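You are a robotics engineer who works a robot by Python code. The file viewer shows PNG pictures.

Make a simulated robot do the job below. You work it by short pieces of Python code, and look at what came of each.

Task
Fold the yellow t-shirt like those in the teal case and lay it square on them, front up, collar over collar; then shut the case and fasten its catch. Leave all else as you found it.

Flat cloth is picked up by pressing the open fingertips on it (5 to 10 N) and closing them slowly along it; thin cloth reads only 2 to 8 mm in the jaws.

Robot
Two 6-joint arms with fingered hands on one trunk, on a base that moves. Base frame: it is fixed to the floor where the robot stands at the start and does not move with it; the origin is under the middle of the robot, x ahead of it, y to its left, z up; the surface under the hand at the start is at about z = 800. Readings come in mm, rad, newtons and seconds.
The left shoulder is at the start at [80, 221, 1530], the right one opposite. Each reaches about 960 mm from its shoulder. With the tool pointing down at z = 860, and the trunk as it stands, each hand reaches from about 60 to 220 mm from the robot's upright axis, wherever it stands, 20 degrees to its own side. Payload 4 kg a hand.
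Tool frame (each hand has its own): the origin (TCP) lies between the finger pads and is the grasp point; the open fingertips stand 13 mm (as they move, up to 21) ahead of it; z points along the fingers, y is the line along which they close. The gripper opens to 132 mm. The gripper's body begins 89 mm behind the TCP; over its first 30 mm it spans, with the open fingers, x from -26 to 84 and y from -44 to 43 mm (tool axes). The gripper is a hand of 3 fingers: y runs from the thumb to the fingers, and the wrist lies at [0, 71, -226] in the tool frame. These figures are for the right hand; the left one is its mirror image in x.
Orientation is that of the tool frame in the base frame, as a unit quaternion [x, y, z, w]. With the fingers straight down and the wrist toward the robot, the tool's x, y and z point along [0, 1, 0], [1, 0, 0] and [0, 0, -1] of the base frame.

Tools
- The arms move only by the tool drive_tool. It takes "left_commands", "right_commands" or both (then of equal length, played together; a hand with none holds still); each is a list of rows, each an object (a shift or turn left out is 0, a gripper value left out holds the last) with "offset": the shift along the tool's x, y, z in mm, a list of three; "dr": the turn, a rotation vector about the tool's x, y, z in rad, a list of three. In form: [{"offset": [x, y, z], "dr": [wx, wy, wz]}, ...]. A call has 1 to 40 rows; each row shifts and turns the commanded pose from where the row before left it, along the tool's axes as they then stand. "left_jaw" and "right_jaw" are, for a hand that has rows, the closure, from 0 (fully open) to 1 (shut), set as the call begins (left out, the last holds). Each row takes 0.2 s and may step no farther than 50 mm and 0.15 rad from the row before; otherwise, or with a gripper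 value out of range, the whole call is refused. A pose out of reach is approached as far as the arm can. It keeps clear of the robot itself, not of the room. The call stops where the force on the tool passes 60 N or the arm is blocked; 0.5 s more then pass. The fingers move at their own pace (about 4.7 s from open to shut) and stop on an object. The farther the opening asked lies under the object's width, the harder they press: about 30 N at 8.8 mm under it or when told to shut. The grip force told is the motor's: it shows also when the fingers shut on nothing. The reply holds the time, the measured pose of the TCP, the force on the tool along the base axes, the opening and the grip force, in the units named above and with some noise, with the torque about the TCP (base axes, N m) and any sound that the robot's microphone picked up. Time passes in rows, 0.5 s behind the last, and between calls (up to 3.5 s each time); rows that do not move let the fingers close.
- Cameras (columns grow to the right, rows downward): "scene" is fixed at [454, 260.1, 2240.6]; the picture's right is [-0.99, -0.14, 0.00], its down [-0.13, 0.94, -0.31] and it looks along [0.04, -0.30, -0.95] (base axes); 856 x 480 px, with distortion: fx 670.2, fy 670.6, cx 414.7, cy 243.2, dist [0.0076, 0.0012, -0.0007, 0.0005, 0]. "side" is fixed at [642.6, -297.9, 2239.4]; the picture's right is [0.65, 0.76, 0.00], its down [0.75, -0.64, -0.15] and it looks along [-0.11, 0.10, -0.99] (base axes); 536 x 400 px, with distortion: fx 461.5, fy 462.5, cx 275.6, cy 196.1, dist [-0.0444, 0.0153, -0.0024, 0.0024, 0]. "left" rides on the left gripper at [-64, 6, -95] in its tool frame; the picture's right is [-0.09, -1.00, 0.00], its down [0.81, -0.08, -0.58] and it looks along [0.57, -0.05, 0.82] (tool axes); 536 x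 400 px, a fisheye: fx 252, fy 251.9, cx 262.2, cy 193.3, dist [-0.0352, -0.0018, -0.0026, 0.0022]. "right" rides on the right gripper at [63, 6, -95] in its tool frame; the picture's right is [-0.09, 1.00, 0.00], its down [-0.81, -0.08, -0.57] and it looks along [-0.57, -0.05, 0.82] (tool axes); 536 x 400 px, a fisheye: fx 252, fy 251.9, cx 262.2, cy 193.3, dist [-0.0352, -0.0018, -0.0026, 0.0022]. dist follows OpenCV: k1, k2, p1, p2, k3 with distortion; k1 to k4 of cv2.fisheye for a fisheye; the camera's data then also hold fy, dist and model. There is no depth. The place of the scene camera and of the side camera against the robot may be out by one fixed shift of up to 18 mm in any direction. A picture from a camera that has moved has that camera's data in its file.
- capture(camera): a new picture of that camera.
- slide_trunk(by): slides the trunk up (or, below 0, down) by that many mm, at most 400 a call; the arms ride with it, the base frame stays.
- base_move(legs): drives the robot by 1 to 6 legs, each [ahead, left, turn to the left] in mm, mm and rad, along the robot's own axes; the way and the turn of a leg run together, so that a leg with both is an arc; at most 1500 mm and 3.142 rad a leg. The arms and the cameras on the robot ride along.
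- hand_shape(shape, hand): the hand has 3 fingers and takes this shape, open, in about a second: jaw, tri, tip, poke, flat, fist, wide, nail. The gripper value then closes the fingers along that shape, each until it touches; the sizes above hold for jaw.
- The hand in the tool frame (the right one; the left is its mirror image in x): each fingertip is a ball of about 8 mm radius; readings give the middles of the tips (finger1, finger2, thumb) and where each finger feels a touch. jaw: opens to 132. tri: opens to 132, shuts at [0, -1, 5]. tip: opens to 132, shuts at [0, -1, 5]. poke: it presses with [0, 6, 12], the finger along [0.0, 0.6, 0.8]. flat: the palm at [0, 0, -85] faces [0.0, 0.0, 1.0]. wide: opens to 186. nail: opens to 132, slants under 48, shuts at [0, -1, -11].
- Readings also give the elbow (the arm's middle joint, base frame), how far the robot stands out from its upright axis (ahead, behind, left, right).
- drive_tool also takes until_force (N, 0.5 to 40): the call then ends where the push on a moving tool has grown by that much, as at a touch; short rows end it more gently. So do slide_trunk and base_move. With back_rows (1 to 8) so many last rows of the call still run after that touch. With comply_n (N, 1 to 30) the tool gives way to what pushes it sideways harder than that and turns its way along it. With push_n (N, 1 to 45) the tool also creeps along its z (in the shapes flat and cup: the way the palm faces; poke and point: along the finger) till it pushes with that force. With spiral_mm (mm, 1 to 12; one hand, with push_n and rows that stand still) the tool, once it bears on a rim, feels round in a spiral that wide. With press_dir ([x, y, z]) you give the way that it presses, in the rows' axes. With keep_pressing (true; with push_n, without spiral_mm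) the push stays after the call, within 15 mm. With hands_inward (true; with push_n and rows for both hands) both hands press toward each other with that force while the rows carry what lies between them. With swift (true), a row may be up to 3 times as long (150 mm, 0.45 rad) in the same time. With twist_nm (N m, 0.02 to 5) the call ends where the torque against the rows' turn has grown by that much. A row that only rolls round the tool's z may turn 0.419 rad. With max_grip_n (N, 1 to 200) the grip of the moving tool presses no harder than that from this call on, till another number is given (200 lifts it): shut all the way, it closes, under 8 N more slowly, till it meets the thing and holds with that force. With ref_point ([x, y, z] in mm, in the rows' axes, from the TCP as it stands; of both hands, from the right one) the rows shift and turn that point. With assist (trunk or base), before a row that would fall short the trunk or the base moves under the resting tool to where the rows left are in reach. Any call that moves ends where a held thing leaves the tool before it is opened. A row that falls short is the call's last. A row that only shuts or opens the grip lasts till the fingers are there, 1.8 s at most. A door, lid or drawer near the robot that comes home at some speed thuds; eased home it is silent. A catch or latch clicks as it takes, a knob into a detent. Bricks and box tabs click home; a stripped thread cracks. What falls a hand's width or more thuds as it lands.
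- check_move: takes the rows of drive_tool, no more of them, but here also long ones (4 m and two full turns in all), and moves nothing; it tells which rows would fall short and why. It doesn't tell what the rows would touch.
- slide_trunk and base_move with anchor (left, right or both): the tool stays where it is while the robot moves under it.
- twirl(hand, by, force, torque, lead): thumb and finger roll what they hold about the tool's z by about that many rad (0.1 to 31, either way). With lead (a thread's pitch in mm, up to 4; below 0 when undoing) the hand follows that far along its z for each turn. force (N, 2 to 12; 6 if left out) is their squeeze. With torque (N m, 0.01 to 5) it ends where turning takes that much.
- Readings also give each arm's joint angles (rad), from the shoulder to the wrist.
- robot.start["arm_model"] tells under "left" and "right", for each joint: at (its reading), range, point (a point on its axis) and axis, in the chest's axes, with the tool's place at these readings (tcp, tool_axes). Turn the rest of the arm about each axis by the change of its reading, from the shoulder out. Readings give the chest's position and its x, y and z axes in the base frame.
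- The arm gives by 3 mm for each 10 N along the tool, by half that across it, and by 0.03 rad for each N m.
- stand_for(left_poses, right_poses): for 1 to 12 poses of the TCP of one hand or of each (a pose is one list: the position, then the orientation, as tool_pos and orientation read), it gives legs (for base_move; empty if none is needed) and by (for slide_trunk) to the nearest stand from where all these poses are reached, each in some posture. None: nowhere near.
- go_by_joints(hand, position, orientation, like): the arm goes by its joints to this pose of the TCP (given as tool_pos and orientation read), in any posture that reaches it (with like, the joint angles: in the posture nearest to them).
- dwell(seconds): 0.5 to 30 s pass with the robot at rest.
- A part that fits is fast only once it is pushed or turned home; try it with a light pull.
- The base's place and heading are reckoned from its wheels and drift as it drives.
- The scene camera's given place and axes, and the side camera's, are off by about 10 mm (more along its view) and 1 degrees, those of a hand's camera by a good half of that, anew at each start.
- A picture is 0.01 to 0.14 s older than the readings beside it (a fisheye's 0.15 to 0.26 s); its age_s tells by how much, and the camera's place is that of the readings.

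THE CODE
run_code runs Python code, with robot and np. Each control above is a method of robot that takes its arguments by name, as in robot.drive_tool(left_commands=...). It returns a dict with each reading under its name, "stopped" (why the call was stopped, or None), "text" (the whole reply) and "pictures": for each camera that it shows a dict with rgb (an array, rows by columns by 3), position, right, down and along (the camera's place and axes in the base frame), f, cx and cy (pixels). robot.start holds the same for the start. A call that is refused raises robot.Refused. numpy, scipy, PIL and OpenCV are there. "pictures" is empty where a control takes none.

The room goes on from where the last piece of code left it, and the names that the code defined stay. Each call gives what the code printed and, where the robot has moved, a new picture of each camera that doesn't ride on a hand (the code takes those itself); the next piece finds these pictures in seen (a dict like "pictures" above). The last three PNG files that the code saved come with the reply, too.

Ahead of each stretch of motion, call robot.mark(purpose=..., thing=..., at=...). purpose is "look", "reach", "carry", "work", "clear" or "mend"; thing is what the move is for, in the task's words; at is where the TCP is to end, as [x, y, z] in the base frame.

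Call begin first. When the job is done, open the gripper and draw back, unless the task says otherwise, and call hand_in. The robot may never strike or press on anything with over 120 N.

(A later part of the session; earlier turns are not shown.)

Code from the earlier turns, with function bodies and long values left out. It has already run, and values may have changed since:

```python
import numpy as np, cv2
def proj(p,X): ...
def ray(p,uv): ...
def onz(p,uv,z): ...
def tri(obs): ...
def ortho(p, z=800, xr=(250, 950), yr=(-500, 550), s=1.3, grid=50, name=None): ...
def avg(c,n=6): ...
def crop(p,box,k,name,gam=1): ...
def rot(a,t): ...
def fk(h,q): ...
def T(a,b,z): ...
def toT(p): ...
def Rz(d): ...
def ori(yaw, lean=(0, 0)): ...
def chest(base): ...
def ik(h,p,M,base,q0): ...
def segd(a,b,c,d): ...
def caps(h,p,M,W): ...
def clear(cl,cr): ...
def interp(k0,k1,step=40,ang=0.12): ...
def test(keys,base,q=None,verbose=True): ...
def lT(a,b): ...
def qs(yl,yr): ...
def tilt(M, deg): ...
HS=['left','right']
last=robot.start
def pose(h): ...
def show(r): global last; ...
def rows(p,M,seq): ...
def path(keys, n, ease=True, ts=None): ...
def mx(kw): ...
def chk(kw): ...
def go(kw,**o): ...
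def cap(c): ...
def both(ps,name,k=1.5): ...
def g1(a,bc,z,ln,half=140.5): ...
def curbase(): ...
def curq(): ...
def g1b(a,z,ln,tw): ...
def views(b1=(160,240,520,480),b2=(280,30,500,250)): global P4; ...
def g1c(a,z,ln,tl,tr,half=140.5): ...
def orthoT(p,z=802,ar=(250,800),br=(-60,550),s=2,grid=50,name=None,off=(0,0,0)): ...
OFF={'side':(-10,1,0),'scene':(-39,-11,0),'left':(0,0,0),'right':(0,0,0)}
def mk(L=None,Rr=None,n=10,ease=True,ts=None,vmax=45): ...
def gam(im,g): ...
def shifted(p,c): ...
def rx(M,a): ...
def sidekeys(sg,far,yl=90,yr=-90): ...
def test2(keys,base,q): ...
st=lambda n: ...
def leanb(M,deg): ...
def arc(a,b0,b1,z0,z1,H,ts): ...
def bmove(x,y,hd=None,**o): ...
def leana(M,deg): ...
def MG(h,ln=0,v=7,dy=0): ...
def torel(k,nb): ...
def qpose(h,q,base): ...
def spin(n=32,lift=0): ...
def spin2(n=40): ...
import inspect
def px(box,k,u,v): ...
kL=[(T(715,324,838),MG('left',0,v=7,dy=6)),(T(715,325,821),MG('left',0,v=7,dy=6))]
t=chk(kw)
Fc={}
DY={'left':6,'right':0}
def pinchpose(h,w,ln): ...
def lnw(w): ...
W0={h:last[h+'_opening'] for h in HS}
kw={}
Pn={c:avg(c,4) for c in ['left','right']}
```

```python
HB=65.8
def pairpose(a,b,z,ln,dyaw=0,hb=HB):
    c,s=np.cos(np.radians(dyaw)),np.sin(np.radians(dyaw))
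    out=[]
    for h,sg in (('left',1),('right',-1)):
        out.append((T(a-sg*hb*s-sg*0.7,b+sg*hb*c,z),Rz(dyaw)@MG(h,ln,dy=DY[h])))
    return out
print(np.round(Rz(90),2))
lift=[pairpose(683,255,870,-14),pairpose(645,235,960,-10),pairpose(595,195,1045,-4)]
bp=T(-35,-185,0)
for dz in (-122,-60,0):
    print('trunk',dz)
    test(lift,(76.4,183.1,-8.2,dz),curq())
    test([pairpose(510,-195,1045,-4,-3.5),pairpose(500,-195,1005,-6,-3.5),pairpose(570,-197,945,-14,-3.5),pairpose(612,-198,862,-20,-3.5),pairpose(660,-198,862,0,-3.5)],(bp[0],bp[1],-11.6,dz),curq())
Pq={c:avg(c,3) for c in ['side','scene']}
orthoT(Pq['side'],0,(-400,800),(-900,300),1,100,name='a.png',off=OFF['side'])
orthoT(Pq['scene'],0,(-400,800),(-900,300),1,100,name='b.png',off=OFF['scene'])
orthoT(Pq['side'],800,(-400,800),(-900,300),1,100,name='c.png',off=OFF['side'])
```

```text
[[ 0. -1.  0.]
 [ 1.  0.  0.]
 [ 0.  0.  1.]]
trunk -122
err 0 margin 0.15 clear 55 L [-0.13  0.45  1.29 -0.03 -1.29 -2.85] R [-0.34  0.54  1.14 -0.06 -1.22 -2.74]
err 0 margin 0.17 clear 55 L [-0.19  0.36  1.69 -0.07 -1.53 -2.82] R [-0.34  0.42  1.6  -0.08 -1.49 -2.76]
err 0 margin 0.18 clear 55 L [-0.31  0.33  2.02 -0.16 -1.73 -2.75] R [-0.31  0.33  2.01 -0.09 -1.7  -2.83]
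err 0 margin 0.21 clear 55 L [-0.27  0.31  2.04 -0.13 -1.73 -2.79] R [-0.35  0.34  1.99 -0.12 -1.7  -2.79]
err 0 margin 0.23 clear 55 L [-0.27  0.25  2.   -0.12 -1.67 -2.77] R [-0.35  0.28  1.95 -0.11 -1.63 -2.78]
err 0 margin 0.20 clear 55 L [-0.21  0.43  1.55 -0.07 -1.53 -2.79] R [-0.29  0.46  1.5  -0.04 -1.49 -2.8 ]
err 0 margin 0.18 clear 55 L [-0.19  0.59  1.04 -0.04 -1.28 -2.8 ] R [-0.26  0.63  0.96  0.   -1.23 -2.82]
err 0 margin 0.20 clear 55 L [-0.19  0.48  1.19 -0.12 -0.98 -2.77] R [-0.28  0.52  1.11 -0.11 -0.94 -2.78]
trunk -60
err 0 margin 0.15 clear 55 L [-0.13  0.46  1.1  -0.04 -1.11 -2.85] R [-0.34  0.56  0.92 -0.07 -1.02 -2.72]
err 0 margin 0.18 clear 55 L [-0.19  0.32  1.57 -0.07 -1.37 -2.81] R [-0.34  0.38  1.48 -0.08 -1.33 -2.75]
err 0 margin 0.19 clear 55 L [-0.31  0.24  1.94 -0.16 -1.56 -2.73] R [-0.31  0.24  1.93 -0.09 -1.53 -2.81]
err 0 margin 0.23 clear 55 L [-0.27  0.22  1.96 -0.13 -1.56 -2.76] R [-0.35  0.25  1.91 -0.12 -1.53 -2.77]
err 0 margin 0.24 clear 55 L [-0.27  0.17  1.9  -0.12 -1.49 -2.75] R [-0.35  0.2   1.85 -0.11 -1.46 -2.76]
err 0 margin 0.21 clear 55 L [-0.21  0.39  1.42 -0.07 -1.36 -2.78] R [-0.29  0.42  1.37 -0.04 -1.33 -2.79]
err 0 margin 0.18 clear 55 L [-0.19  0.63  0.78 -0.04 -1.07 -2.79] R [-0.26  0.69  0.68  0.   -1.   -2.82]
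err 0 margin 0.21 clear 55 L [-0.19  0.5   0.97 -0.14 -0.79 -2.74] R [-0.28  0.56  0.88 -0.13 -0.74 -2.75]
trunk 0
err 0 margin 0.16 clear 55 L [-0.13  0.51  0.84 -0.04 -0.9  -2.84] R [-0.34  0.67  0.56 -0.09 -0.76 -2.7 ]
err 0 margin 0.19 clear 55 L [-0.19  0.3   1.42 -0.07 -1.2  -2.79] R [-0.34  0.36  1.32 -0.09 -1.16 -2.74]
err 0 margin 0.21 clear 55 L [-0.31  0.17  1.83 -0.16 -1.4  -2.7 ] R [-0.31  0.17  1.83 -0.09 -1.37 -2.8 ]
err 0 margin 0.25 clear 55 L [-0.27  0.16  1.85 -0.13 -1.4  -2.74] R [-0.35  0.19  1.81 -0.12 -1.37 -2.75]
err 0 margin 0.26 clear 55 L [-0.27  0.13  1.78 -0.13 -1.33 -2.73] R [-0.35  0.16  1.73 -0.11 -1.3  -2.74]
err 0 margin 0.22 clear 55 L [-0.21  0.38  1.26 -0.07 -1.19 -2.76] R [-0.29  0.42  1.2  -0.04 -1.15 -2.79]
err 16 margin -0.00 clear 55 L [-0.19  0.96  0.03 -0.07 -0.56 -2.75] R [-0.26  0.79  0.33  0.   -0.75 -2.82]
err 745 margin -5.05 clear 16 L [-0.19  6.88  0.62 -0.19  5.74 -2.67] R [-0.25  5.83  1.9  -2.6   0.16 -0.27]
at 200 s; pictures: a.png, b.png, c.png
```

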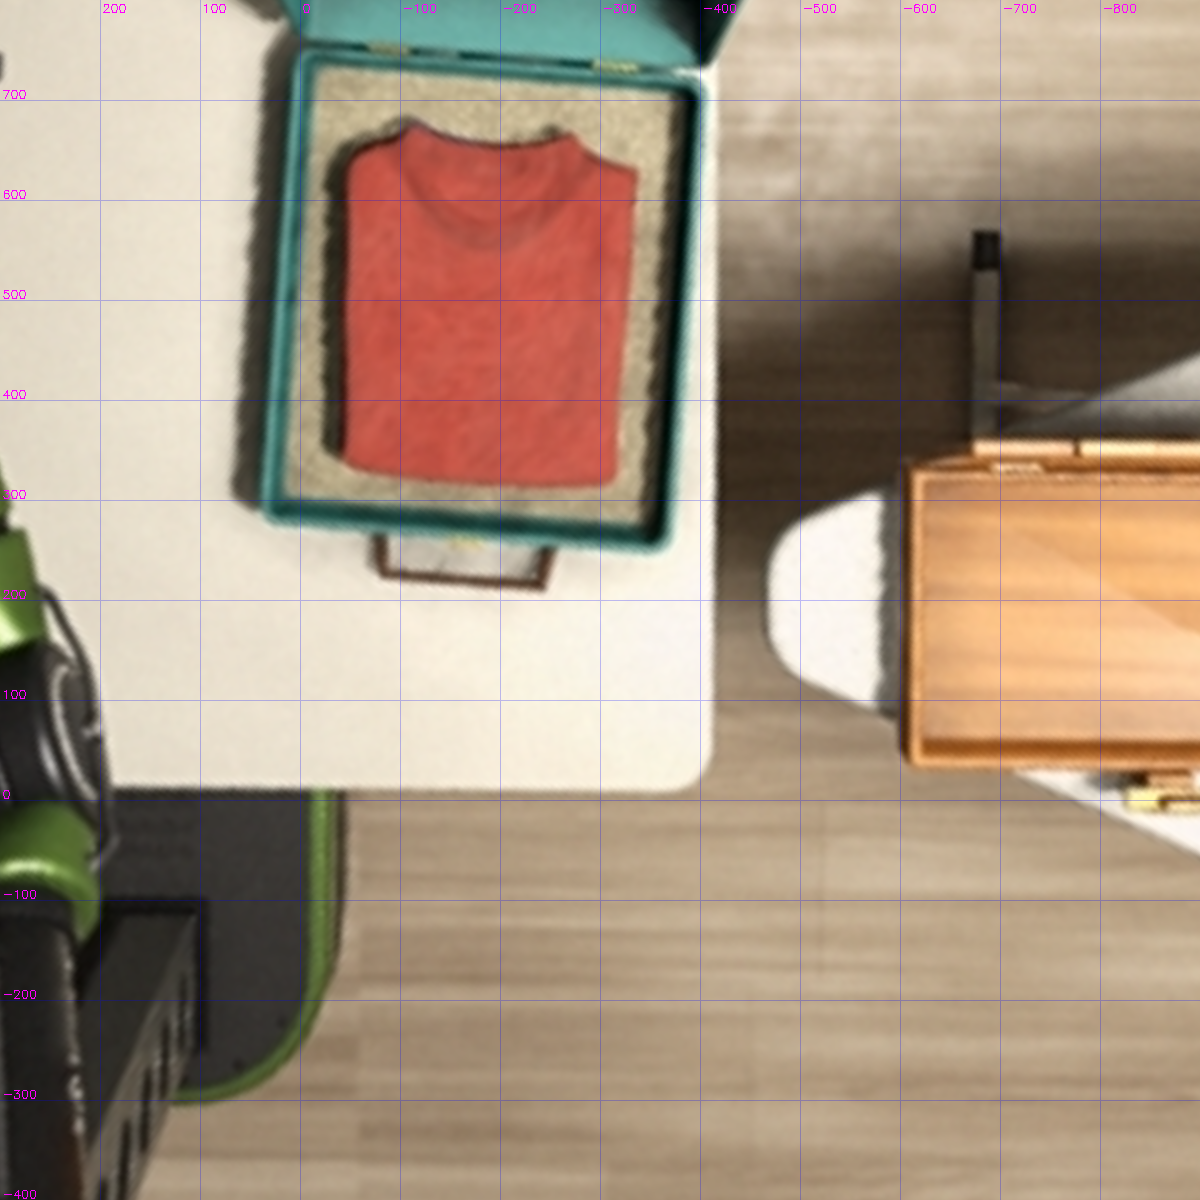

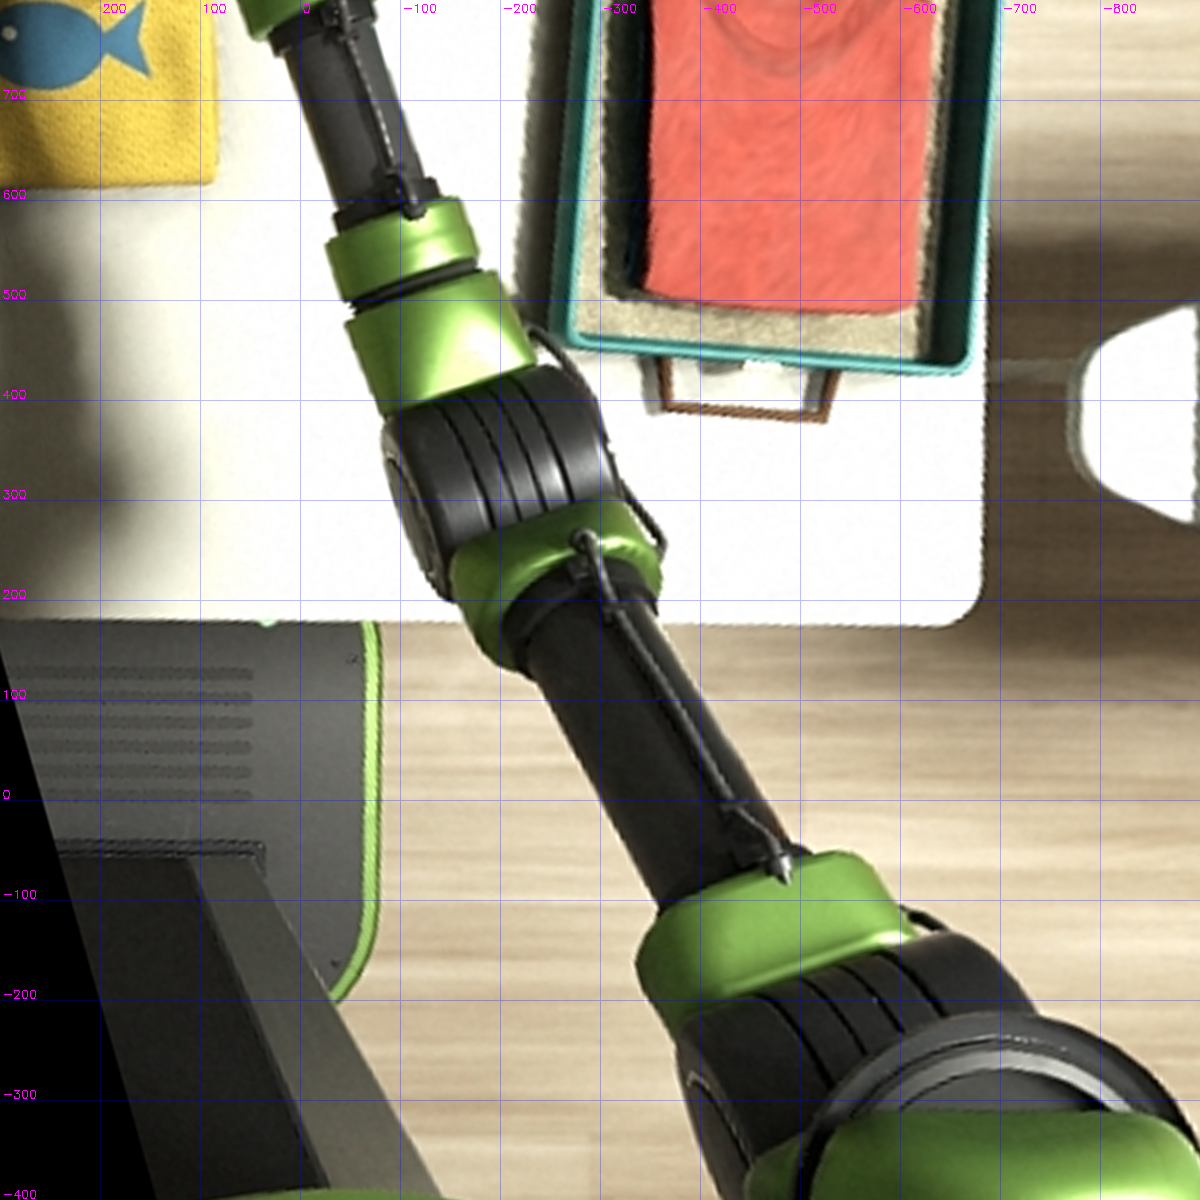

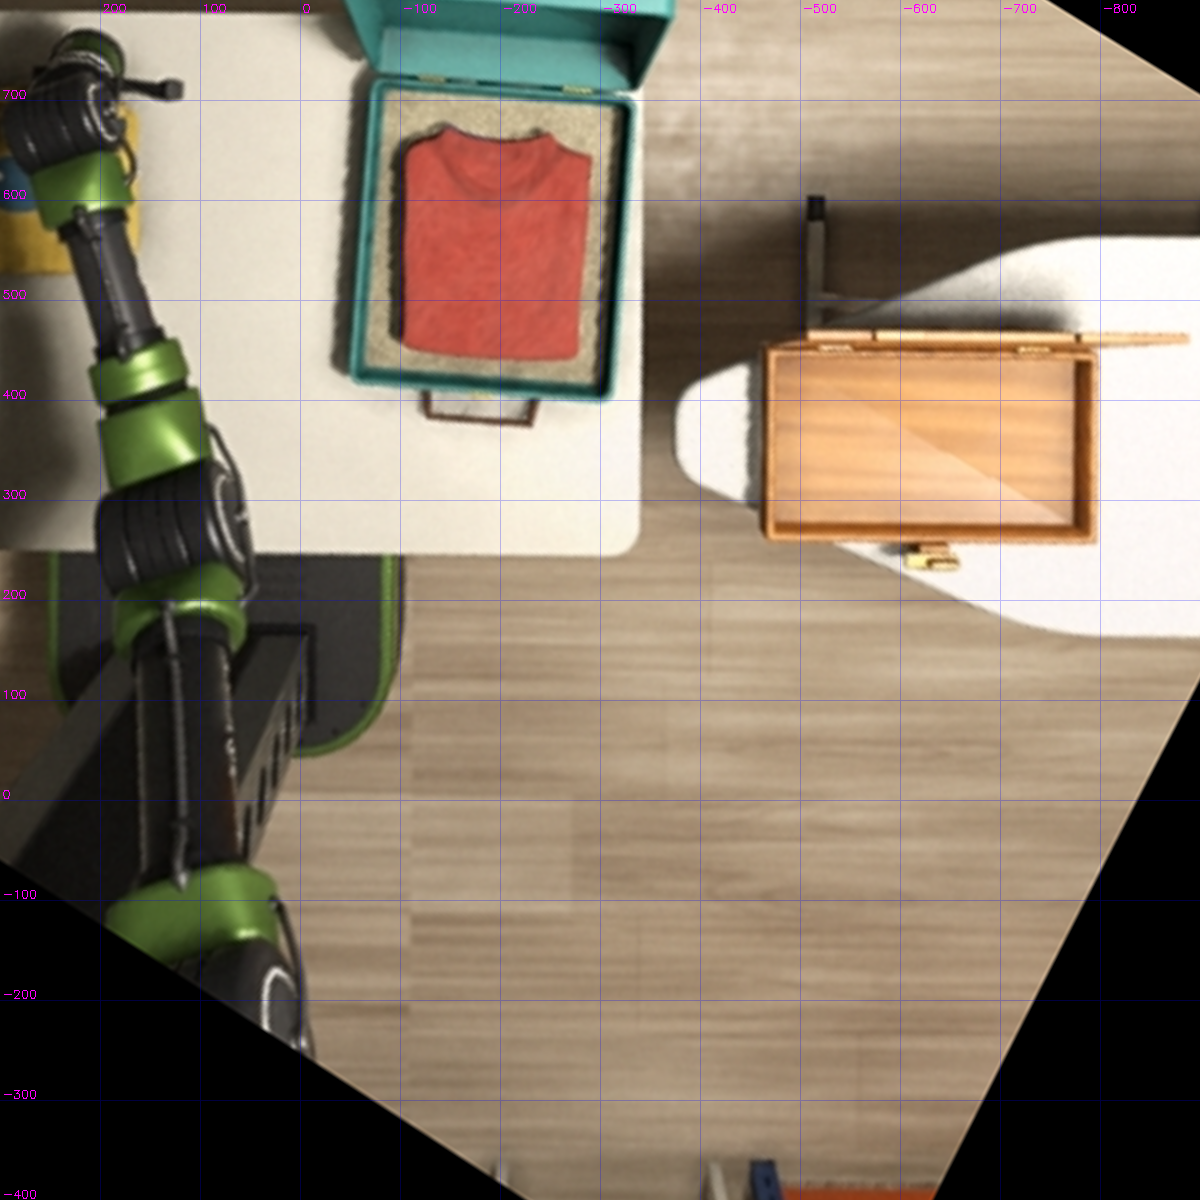

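```python
k1=pairpose(686,255,850,-14); k2=pairpose(668,248,905,-12)
kw=mk([k1[0],k2[0]],[k1[1],k2[1]],9); t=chk(kw)
if 'every row' in t:
    robot.mark(purpose='carry',thing='yellow t-shirt',at=[float(x) for x in T(612,-198,860)])
    go(kw)
    Pn={c:avg(c,4) for c in ['left','right','scene']}
    both(Pn,'a.png')
    crop(Pn['scene'],(220,320,420,480),6,'b.png',0.8)
```

```text
[(np.float64(14.7), np.float64(0.009)), (np.float64(14.7), np.float64(0.009))] every row is in reach
left fingertips at the last pose, as now bent (base frame): [[691.0, 229.0, 900.0], [694.0, 205.0, 901.0], [714.0, 217.0, 899.0]]
right fingertips at the last pose, as now bent (base frame): [[674.0, 77.0, 898.0], [680.0, 100.0, 899.0], [697.0, 86.0, 896.0]]
t 203.0 stopped: None base [76.4, 183.1, -0.143] chest z 1407.8
  left [705.0, 217.1, 902.3] T [667.3 314.3 902.3] F [0.1, -0.1, 0.7] open 7.7 grip 16.3 q [-0.15  0.4   1.46 -0.04 -1.37 -2.84]
  right [686.9, 86.3, 902.2] T [667.9 182.3 902.2] F [-0.2, 0.0, -0.6] open 1.7 grip 16.2 q [-0.35  0.48  1.33 -0.08 -1.31 -2.75]
   ["left joints allow a turn about the tool's z of: [0.175, -1.571]", "right joints allow a turn about the tool's z of: [1.92, -0.175]"]
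at 203 s; pictures: scene, side, a.png, b.png
```

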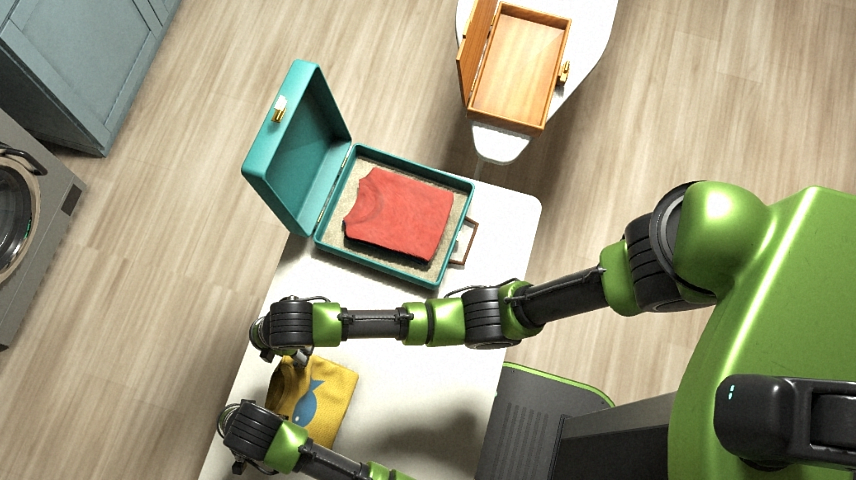

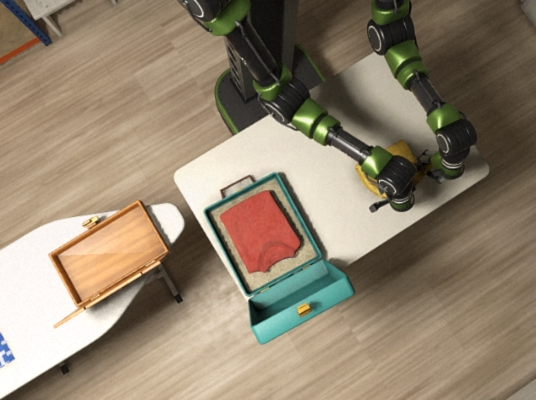

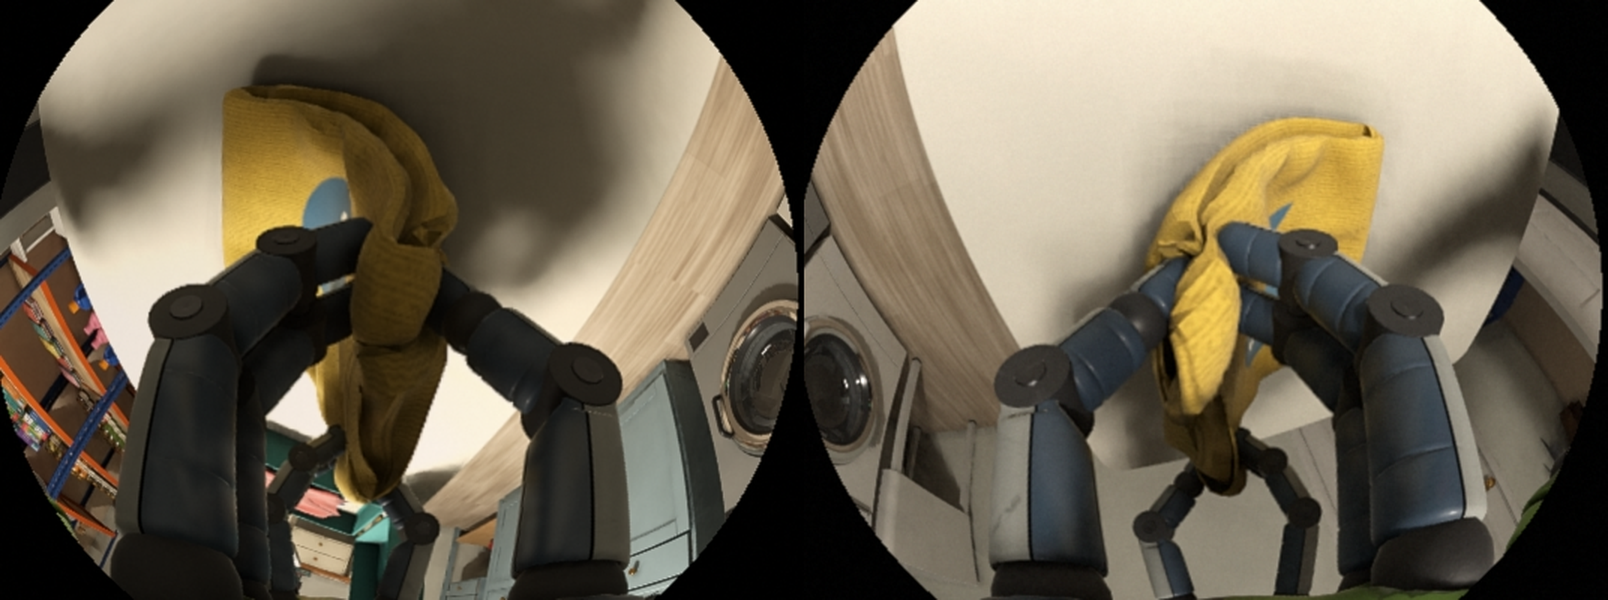

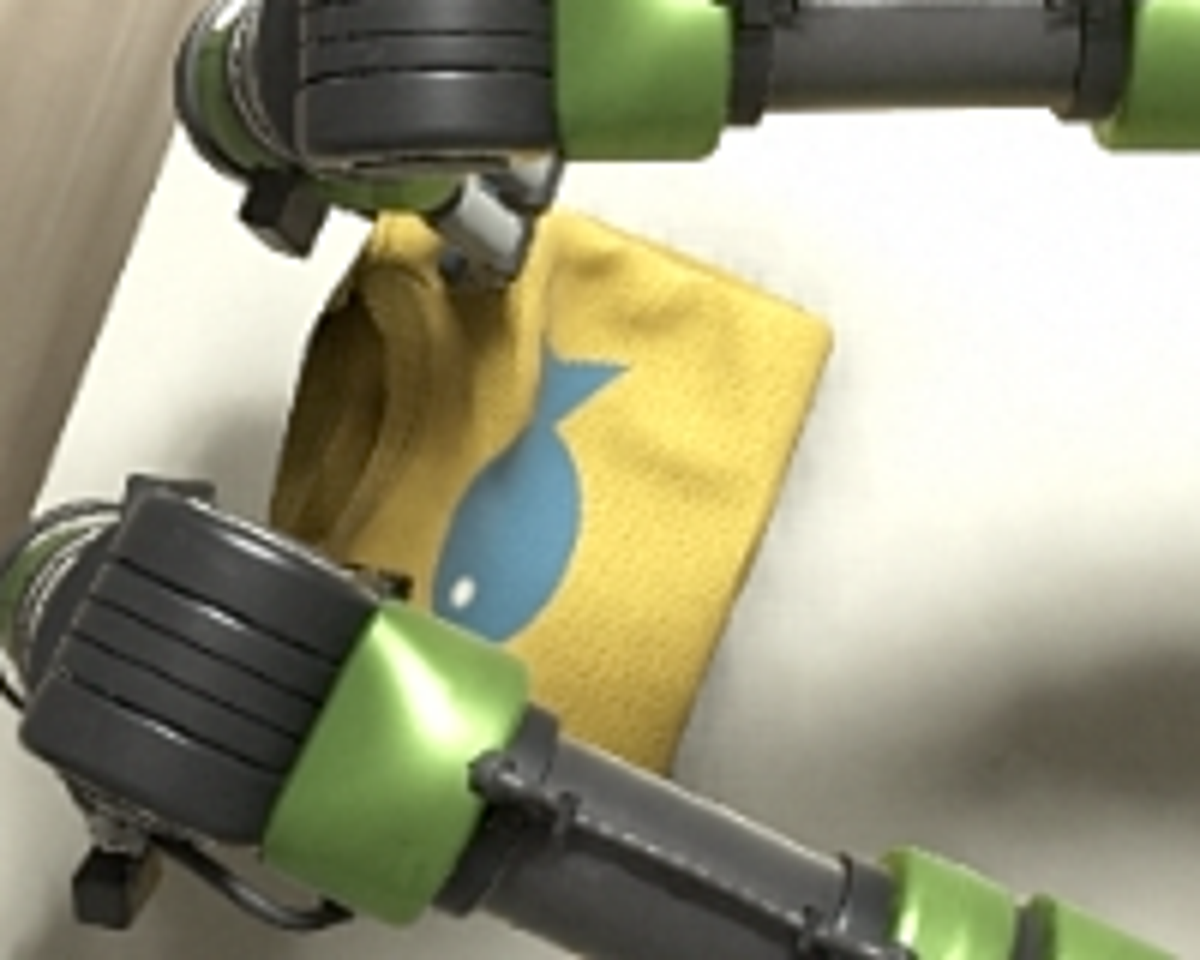

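```python
k1=pairpose(630,232,975,-10); k2=pairpose(600,198,1045,-6)
kw=mk([k1[0],k2[0]],[k1[1],k2[1]],10); t=chk(kw)
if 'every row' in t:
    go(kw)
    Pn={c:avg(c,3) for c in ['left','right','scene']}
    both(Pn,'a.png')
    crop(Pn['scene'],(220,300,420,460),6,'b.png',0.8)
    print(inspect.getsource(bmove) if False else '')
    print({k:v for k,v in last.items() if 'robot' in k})
```

```text
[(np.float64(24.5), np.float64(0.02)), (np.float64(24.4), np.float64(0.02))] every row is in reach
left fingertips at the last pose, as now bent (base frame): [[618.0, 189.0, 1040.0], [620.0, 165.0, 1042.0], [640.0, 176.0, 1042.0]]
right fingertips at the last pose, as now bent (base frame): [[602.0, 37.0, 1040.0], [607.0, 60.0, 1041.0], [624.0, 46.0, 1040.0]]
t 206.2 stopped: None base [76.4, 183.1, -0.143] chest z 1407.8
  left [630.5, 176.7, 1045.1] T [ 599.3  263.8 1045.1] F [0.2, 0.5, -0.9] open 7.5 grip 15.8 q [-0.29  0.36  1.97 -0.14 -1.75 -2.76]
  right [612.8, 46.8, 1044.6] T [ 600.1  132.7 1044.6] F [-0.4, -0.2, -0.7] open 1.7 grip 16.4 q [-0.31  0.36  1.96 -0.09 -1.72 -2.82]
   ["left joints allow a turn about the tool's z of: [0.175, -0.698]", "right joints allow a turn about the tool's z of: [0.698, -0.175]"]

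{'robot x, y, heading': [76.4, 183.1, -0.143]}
at 207 s; pictures: scene, side, a.png, b.png
```

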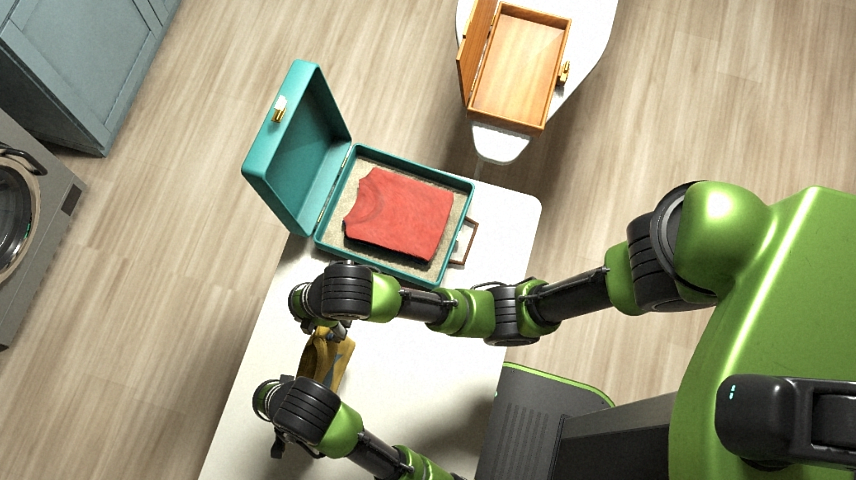

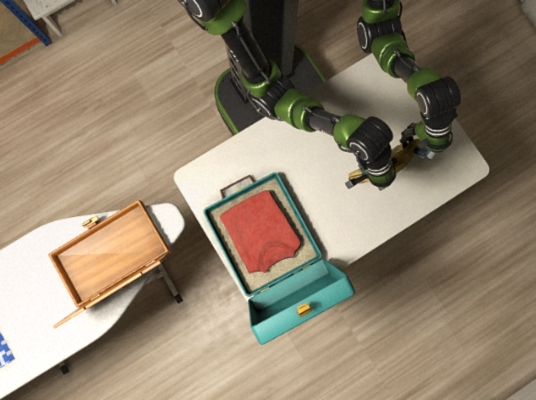

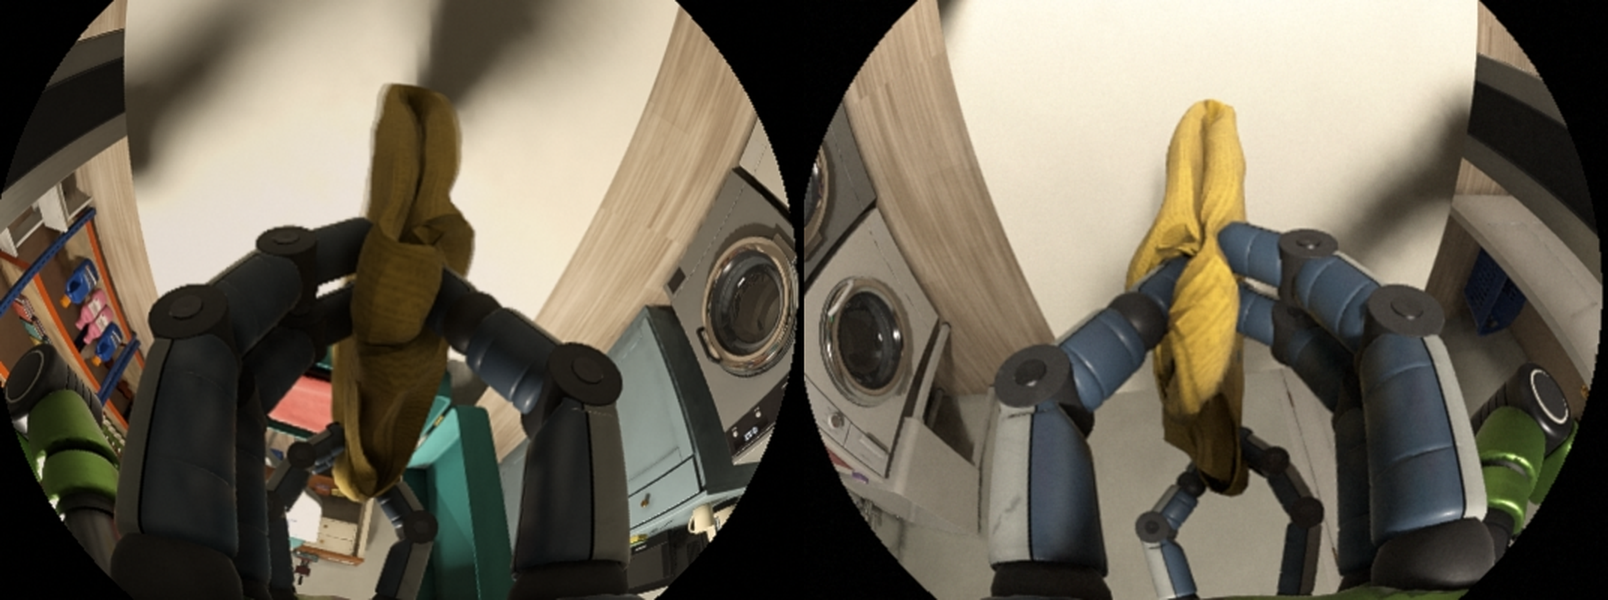

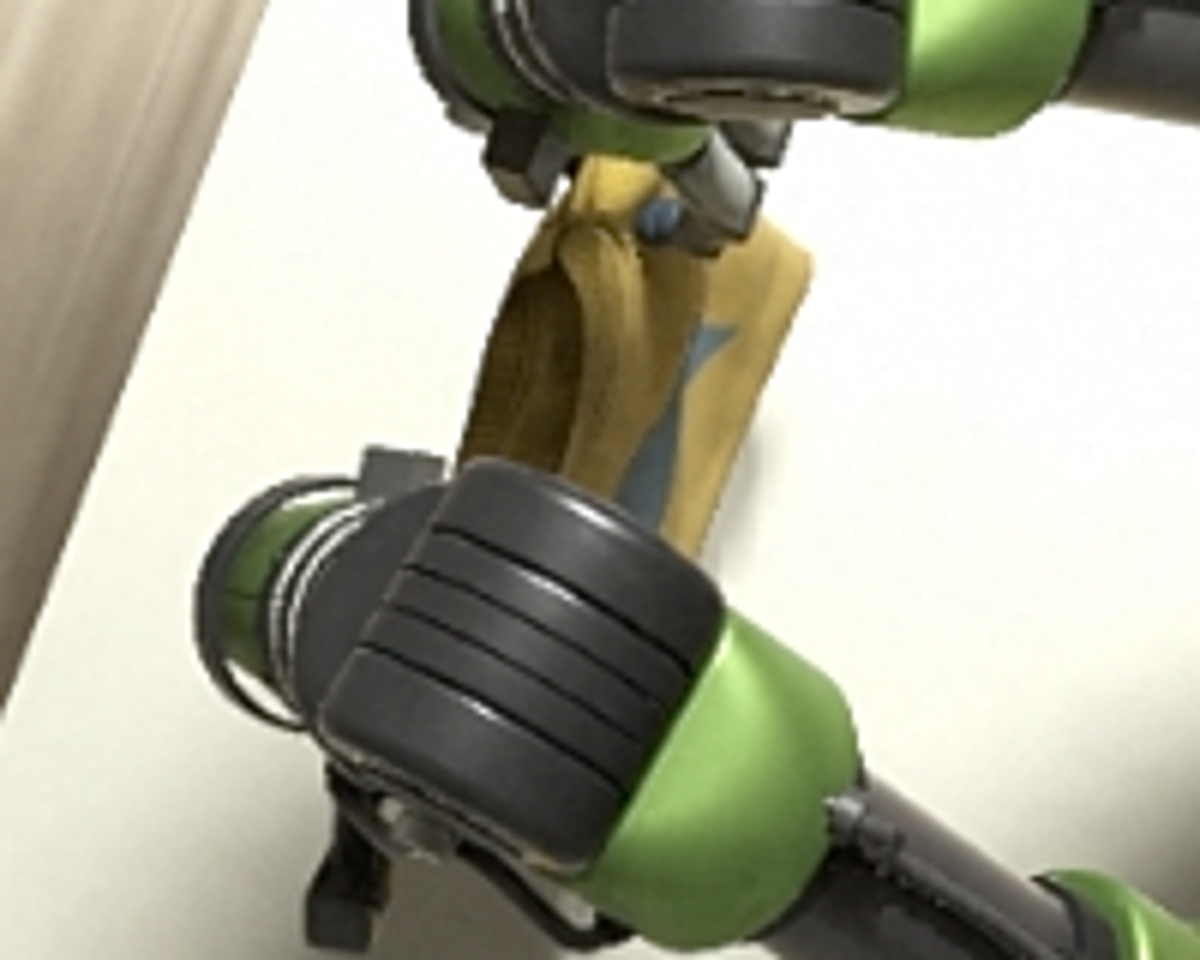

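```python
r=robot.base_move(legs=[[-82,-130,0],[0,-232,-0.06]]); last=r; show(r)
Pn={c:avg(c,5) for c in ['left','right','scene','side']}
both(Pn,'a.png')
orthoT(Pn['left'],838,(380,730),(-330,-50),3,50,name='b.png')
orthoT(Pn['right'],838,(380,730),(-330,-50),3,50,name='c.png')
```

```text
t 209.9 stopped: None base [-71.6, -152.4, -0.208] chest z 1407.8
  left [488.2, -196.9, 1045.5] T [ 511.1 -126.1 1045.5] F [0.1, 0.1, 0.3] open 7.5 grip 15.7 q [-0.29  0.36  1.97 -0.14 -1.75 -2.76]
  right [462.8, -326.0, 1045.0] T [ 504.1 -257.5 1045. ] F [-0.1, 0.2, -0.3] open 1.7 grip 15.9 q [-0.31  0.36  1.96 -0.08 -1.72 -2.82]
at 210 s; pictures: scene, side, a.png, b.png, c.png
```

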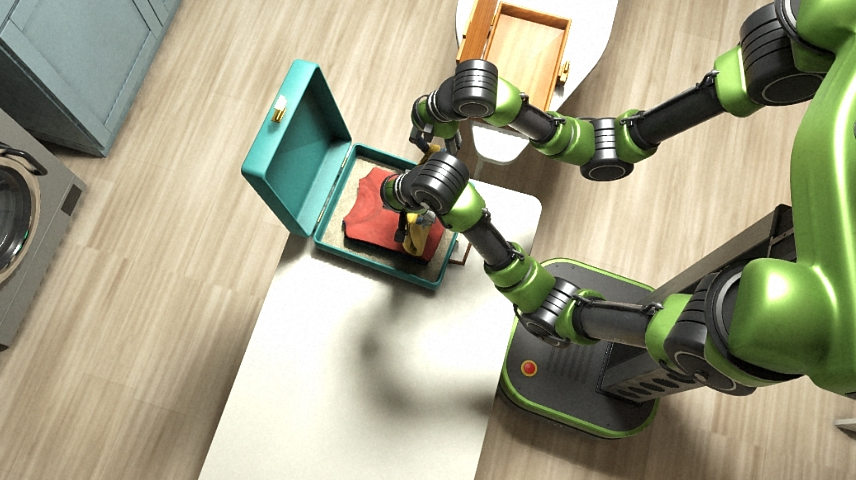

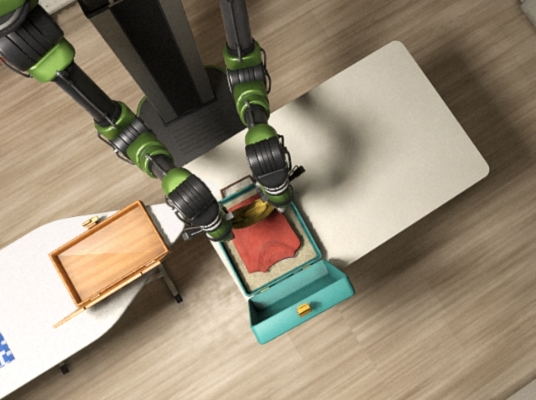

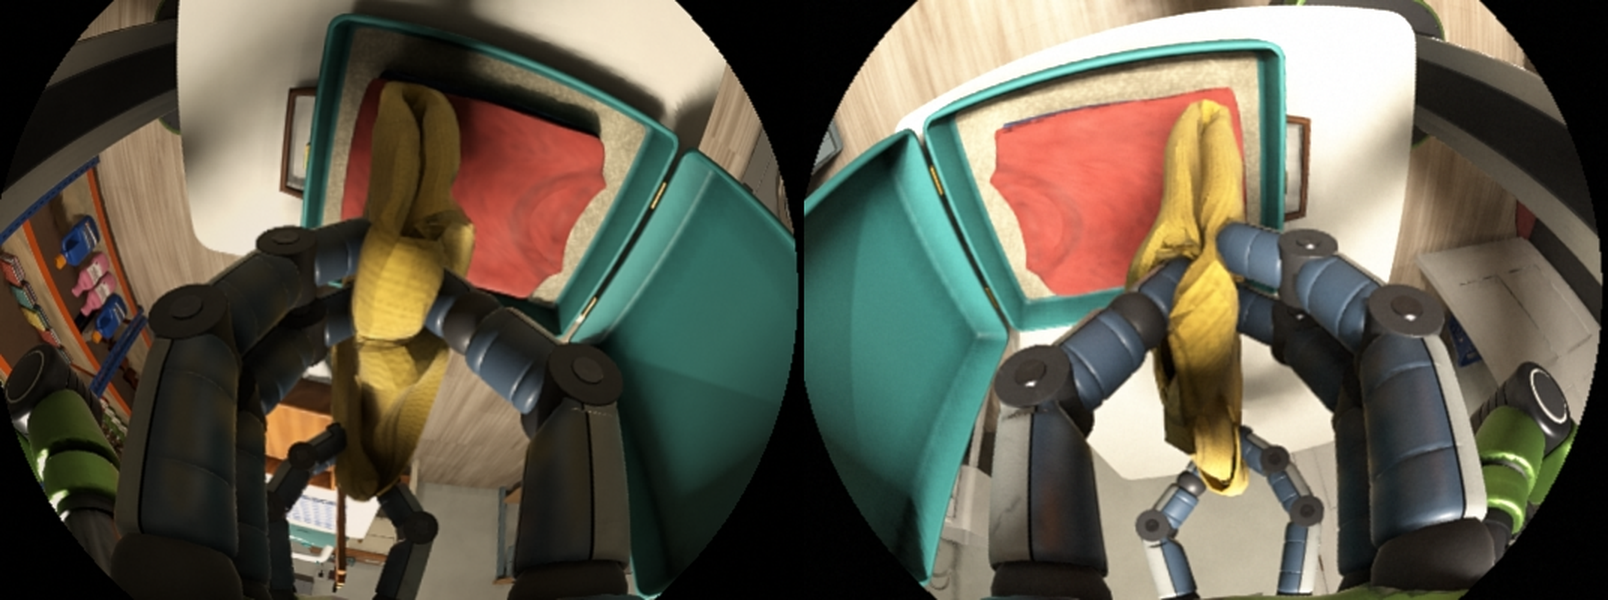

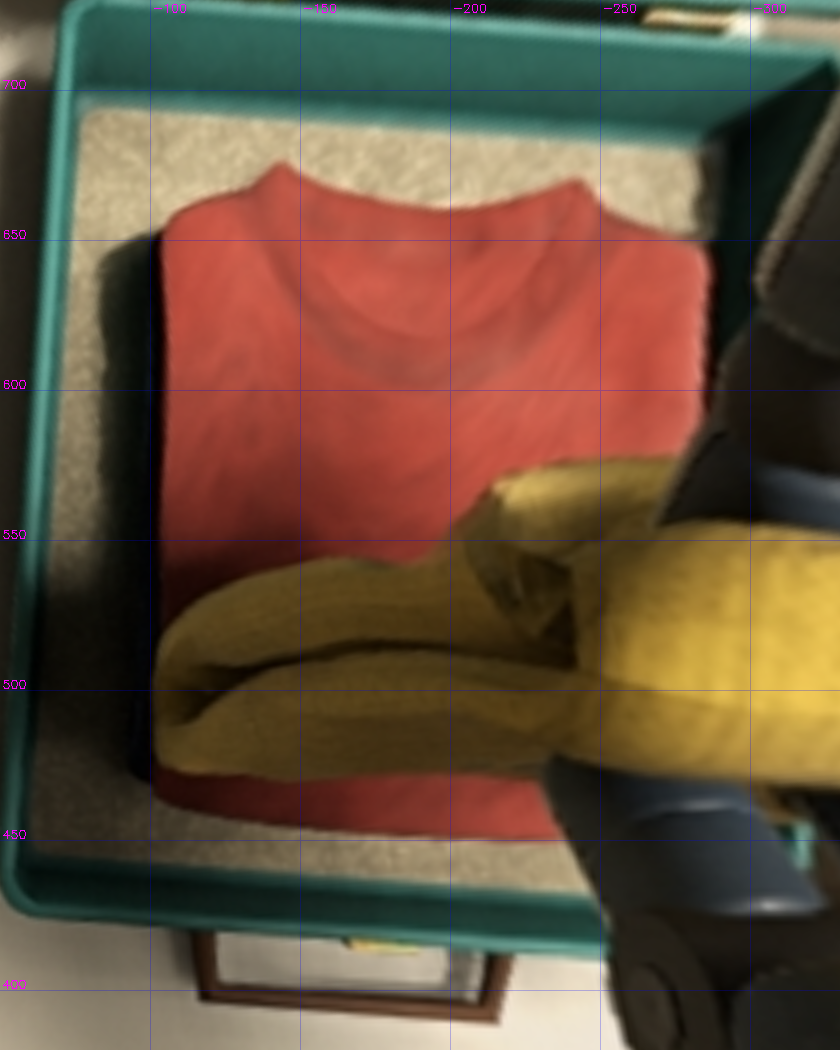

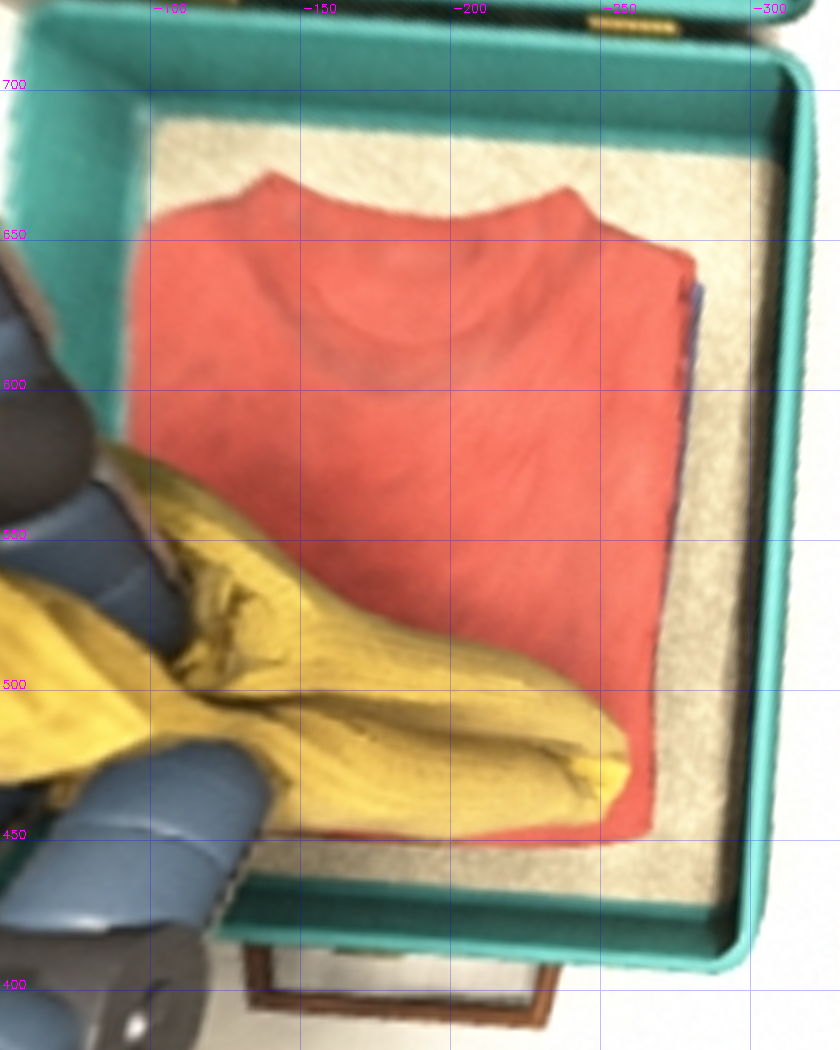

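```python
path_=[(480,-193,1030,-7),(466,-193,1011,-8),(503,-193,990,-11),(542,-193,965,-14),(568,-193,940,-16),(589,-193.5,910,-18)]
ks=[pairpose(a,b,z,ln,-3.7) for a,b,z,ln in path_]
test(ks,curbase(),curq())
kw=mk([k[0] for k in ks],[k[1] for k in ks],22); t=chk(kw)
if 'every row' in t:
    robot.mark(purpose='carry',thing='yellow t-shirt',at=[float(x) for x in T(611,-194,862)])
    go(kw)
    Pn={c:avg(c,4) for c in ['left','right','scene','side']}
    both(Pn,'a.png')
    orthoT(Pn['left'],845,(380,730),(-330,-50),3,50,name='b.png')
    orthoT(Pn['right'],845,(380,730),(-330,-50),3,50,name='c.png')
```

```text
err 0 margin 0.19 clear 55 L [-0.31  0.3   2.01 -0.15 -1.75 -2.74] R [-0.31  0.3   2.01 -0.08 -1.73 -2.82]
err 0 margin 0.19 clear 55 L [-0.32  0.25  2.02 -0.15 -1.73 -2.73] R [-0.32  0.25  2.02 -0.08 -1.7  -2.81]
err 0 margin 0.19 clear 55 L [-0.29  0.33  1.83 -0.11 -1.67 -2.74] R [-0.29  0.33  1.83 -0.05 -1.65 -2.82]
err 0 margin 0.18 clear 55 L [-0.25  0.42  1.61 -0.08 -1.6  -2.76] R [-0.27  0.43  1.6  -0.02 -1.57 -2.83]
err 0 margin 0.17 clear 55 L [-0.23  0.49  1.43 -0.07 -1.51 -2.76] R [-0.25  0.5   1.42 -0.01 -1.48 -2.83]
err 0 margin 0.16 clear 55 L [-0.22  0.56  1.24 -0.06 -1.42 -2.77] R [-0.24  0.57  1.21  0.   -1.38 -2.84]
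[(np.float64(16.2), np.float64(0.017)), (np.float64(16.2), np.float64(0.017))] every row is in reach
left fingertips at the last pose, as now bent (base frame): [[558.0, -197.0, 908.0], [557.0, -221.0, 909.0], [578.0, -211.0, 905.0]]
right fingertips at the last pose, as now bent (base frame): [[531.0, -347.0, 907.0], [537.0, -324.0, 909.0], [552.0, -340.0, 903.0]]
t 215.1 stopped: None base [-71.6, -152.2, -0.208] chest z 1407.9
  left [568.9, -209.0, 910.1] T [ 592.7 -126.7  910.1] F [-0.8, 0.1, 0.4] open 7.7 grip 15.9 q [-0.22  0.54  1.27 -0.06 -1.42 -2.77]
  right [543.8, -338.0, 910.2] T [ 586.  -257.9  910.2] F [-0.9, -0.7, 0.5] open 1.7 grip 16.2 q [-0.25  0.55  1.24 -0.   -1.39 -2.84]
   ["left joints allow a turn about the tool's z of: [0.175, -1.571]", "right joints allow a turn about the tool's z of: [1.571, -0.175]"]
at 215 s; pictures: scene, side, a.png, b.png, c.png
```

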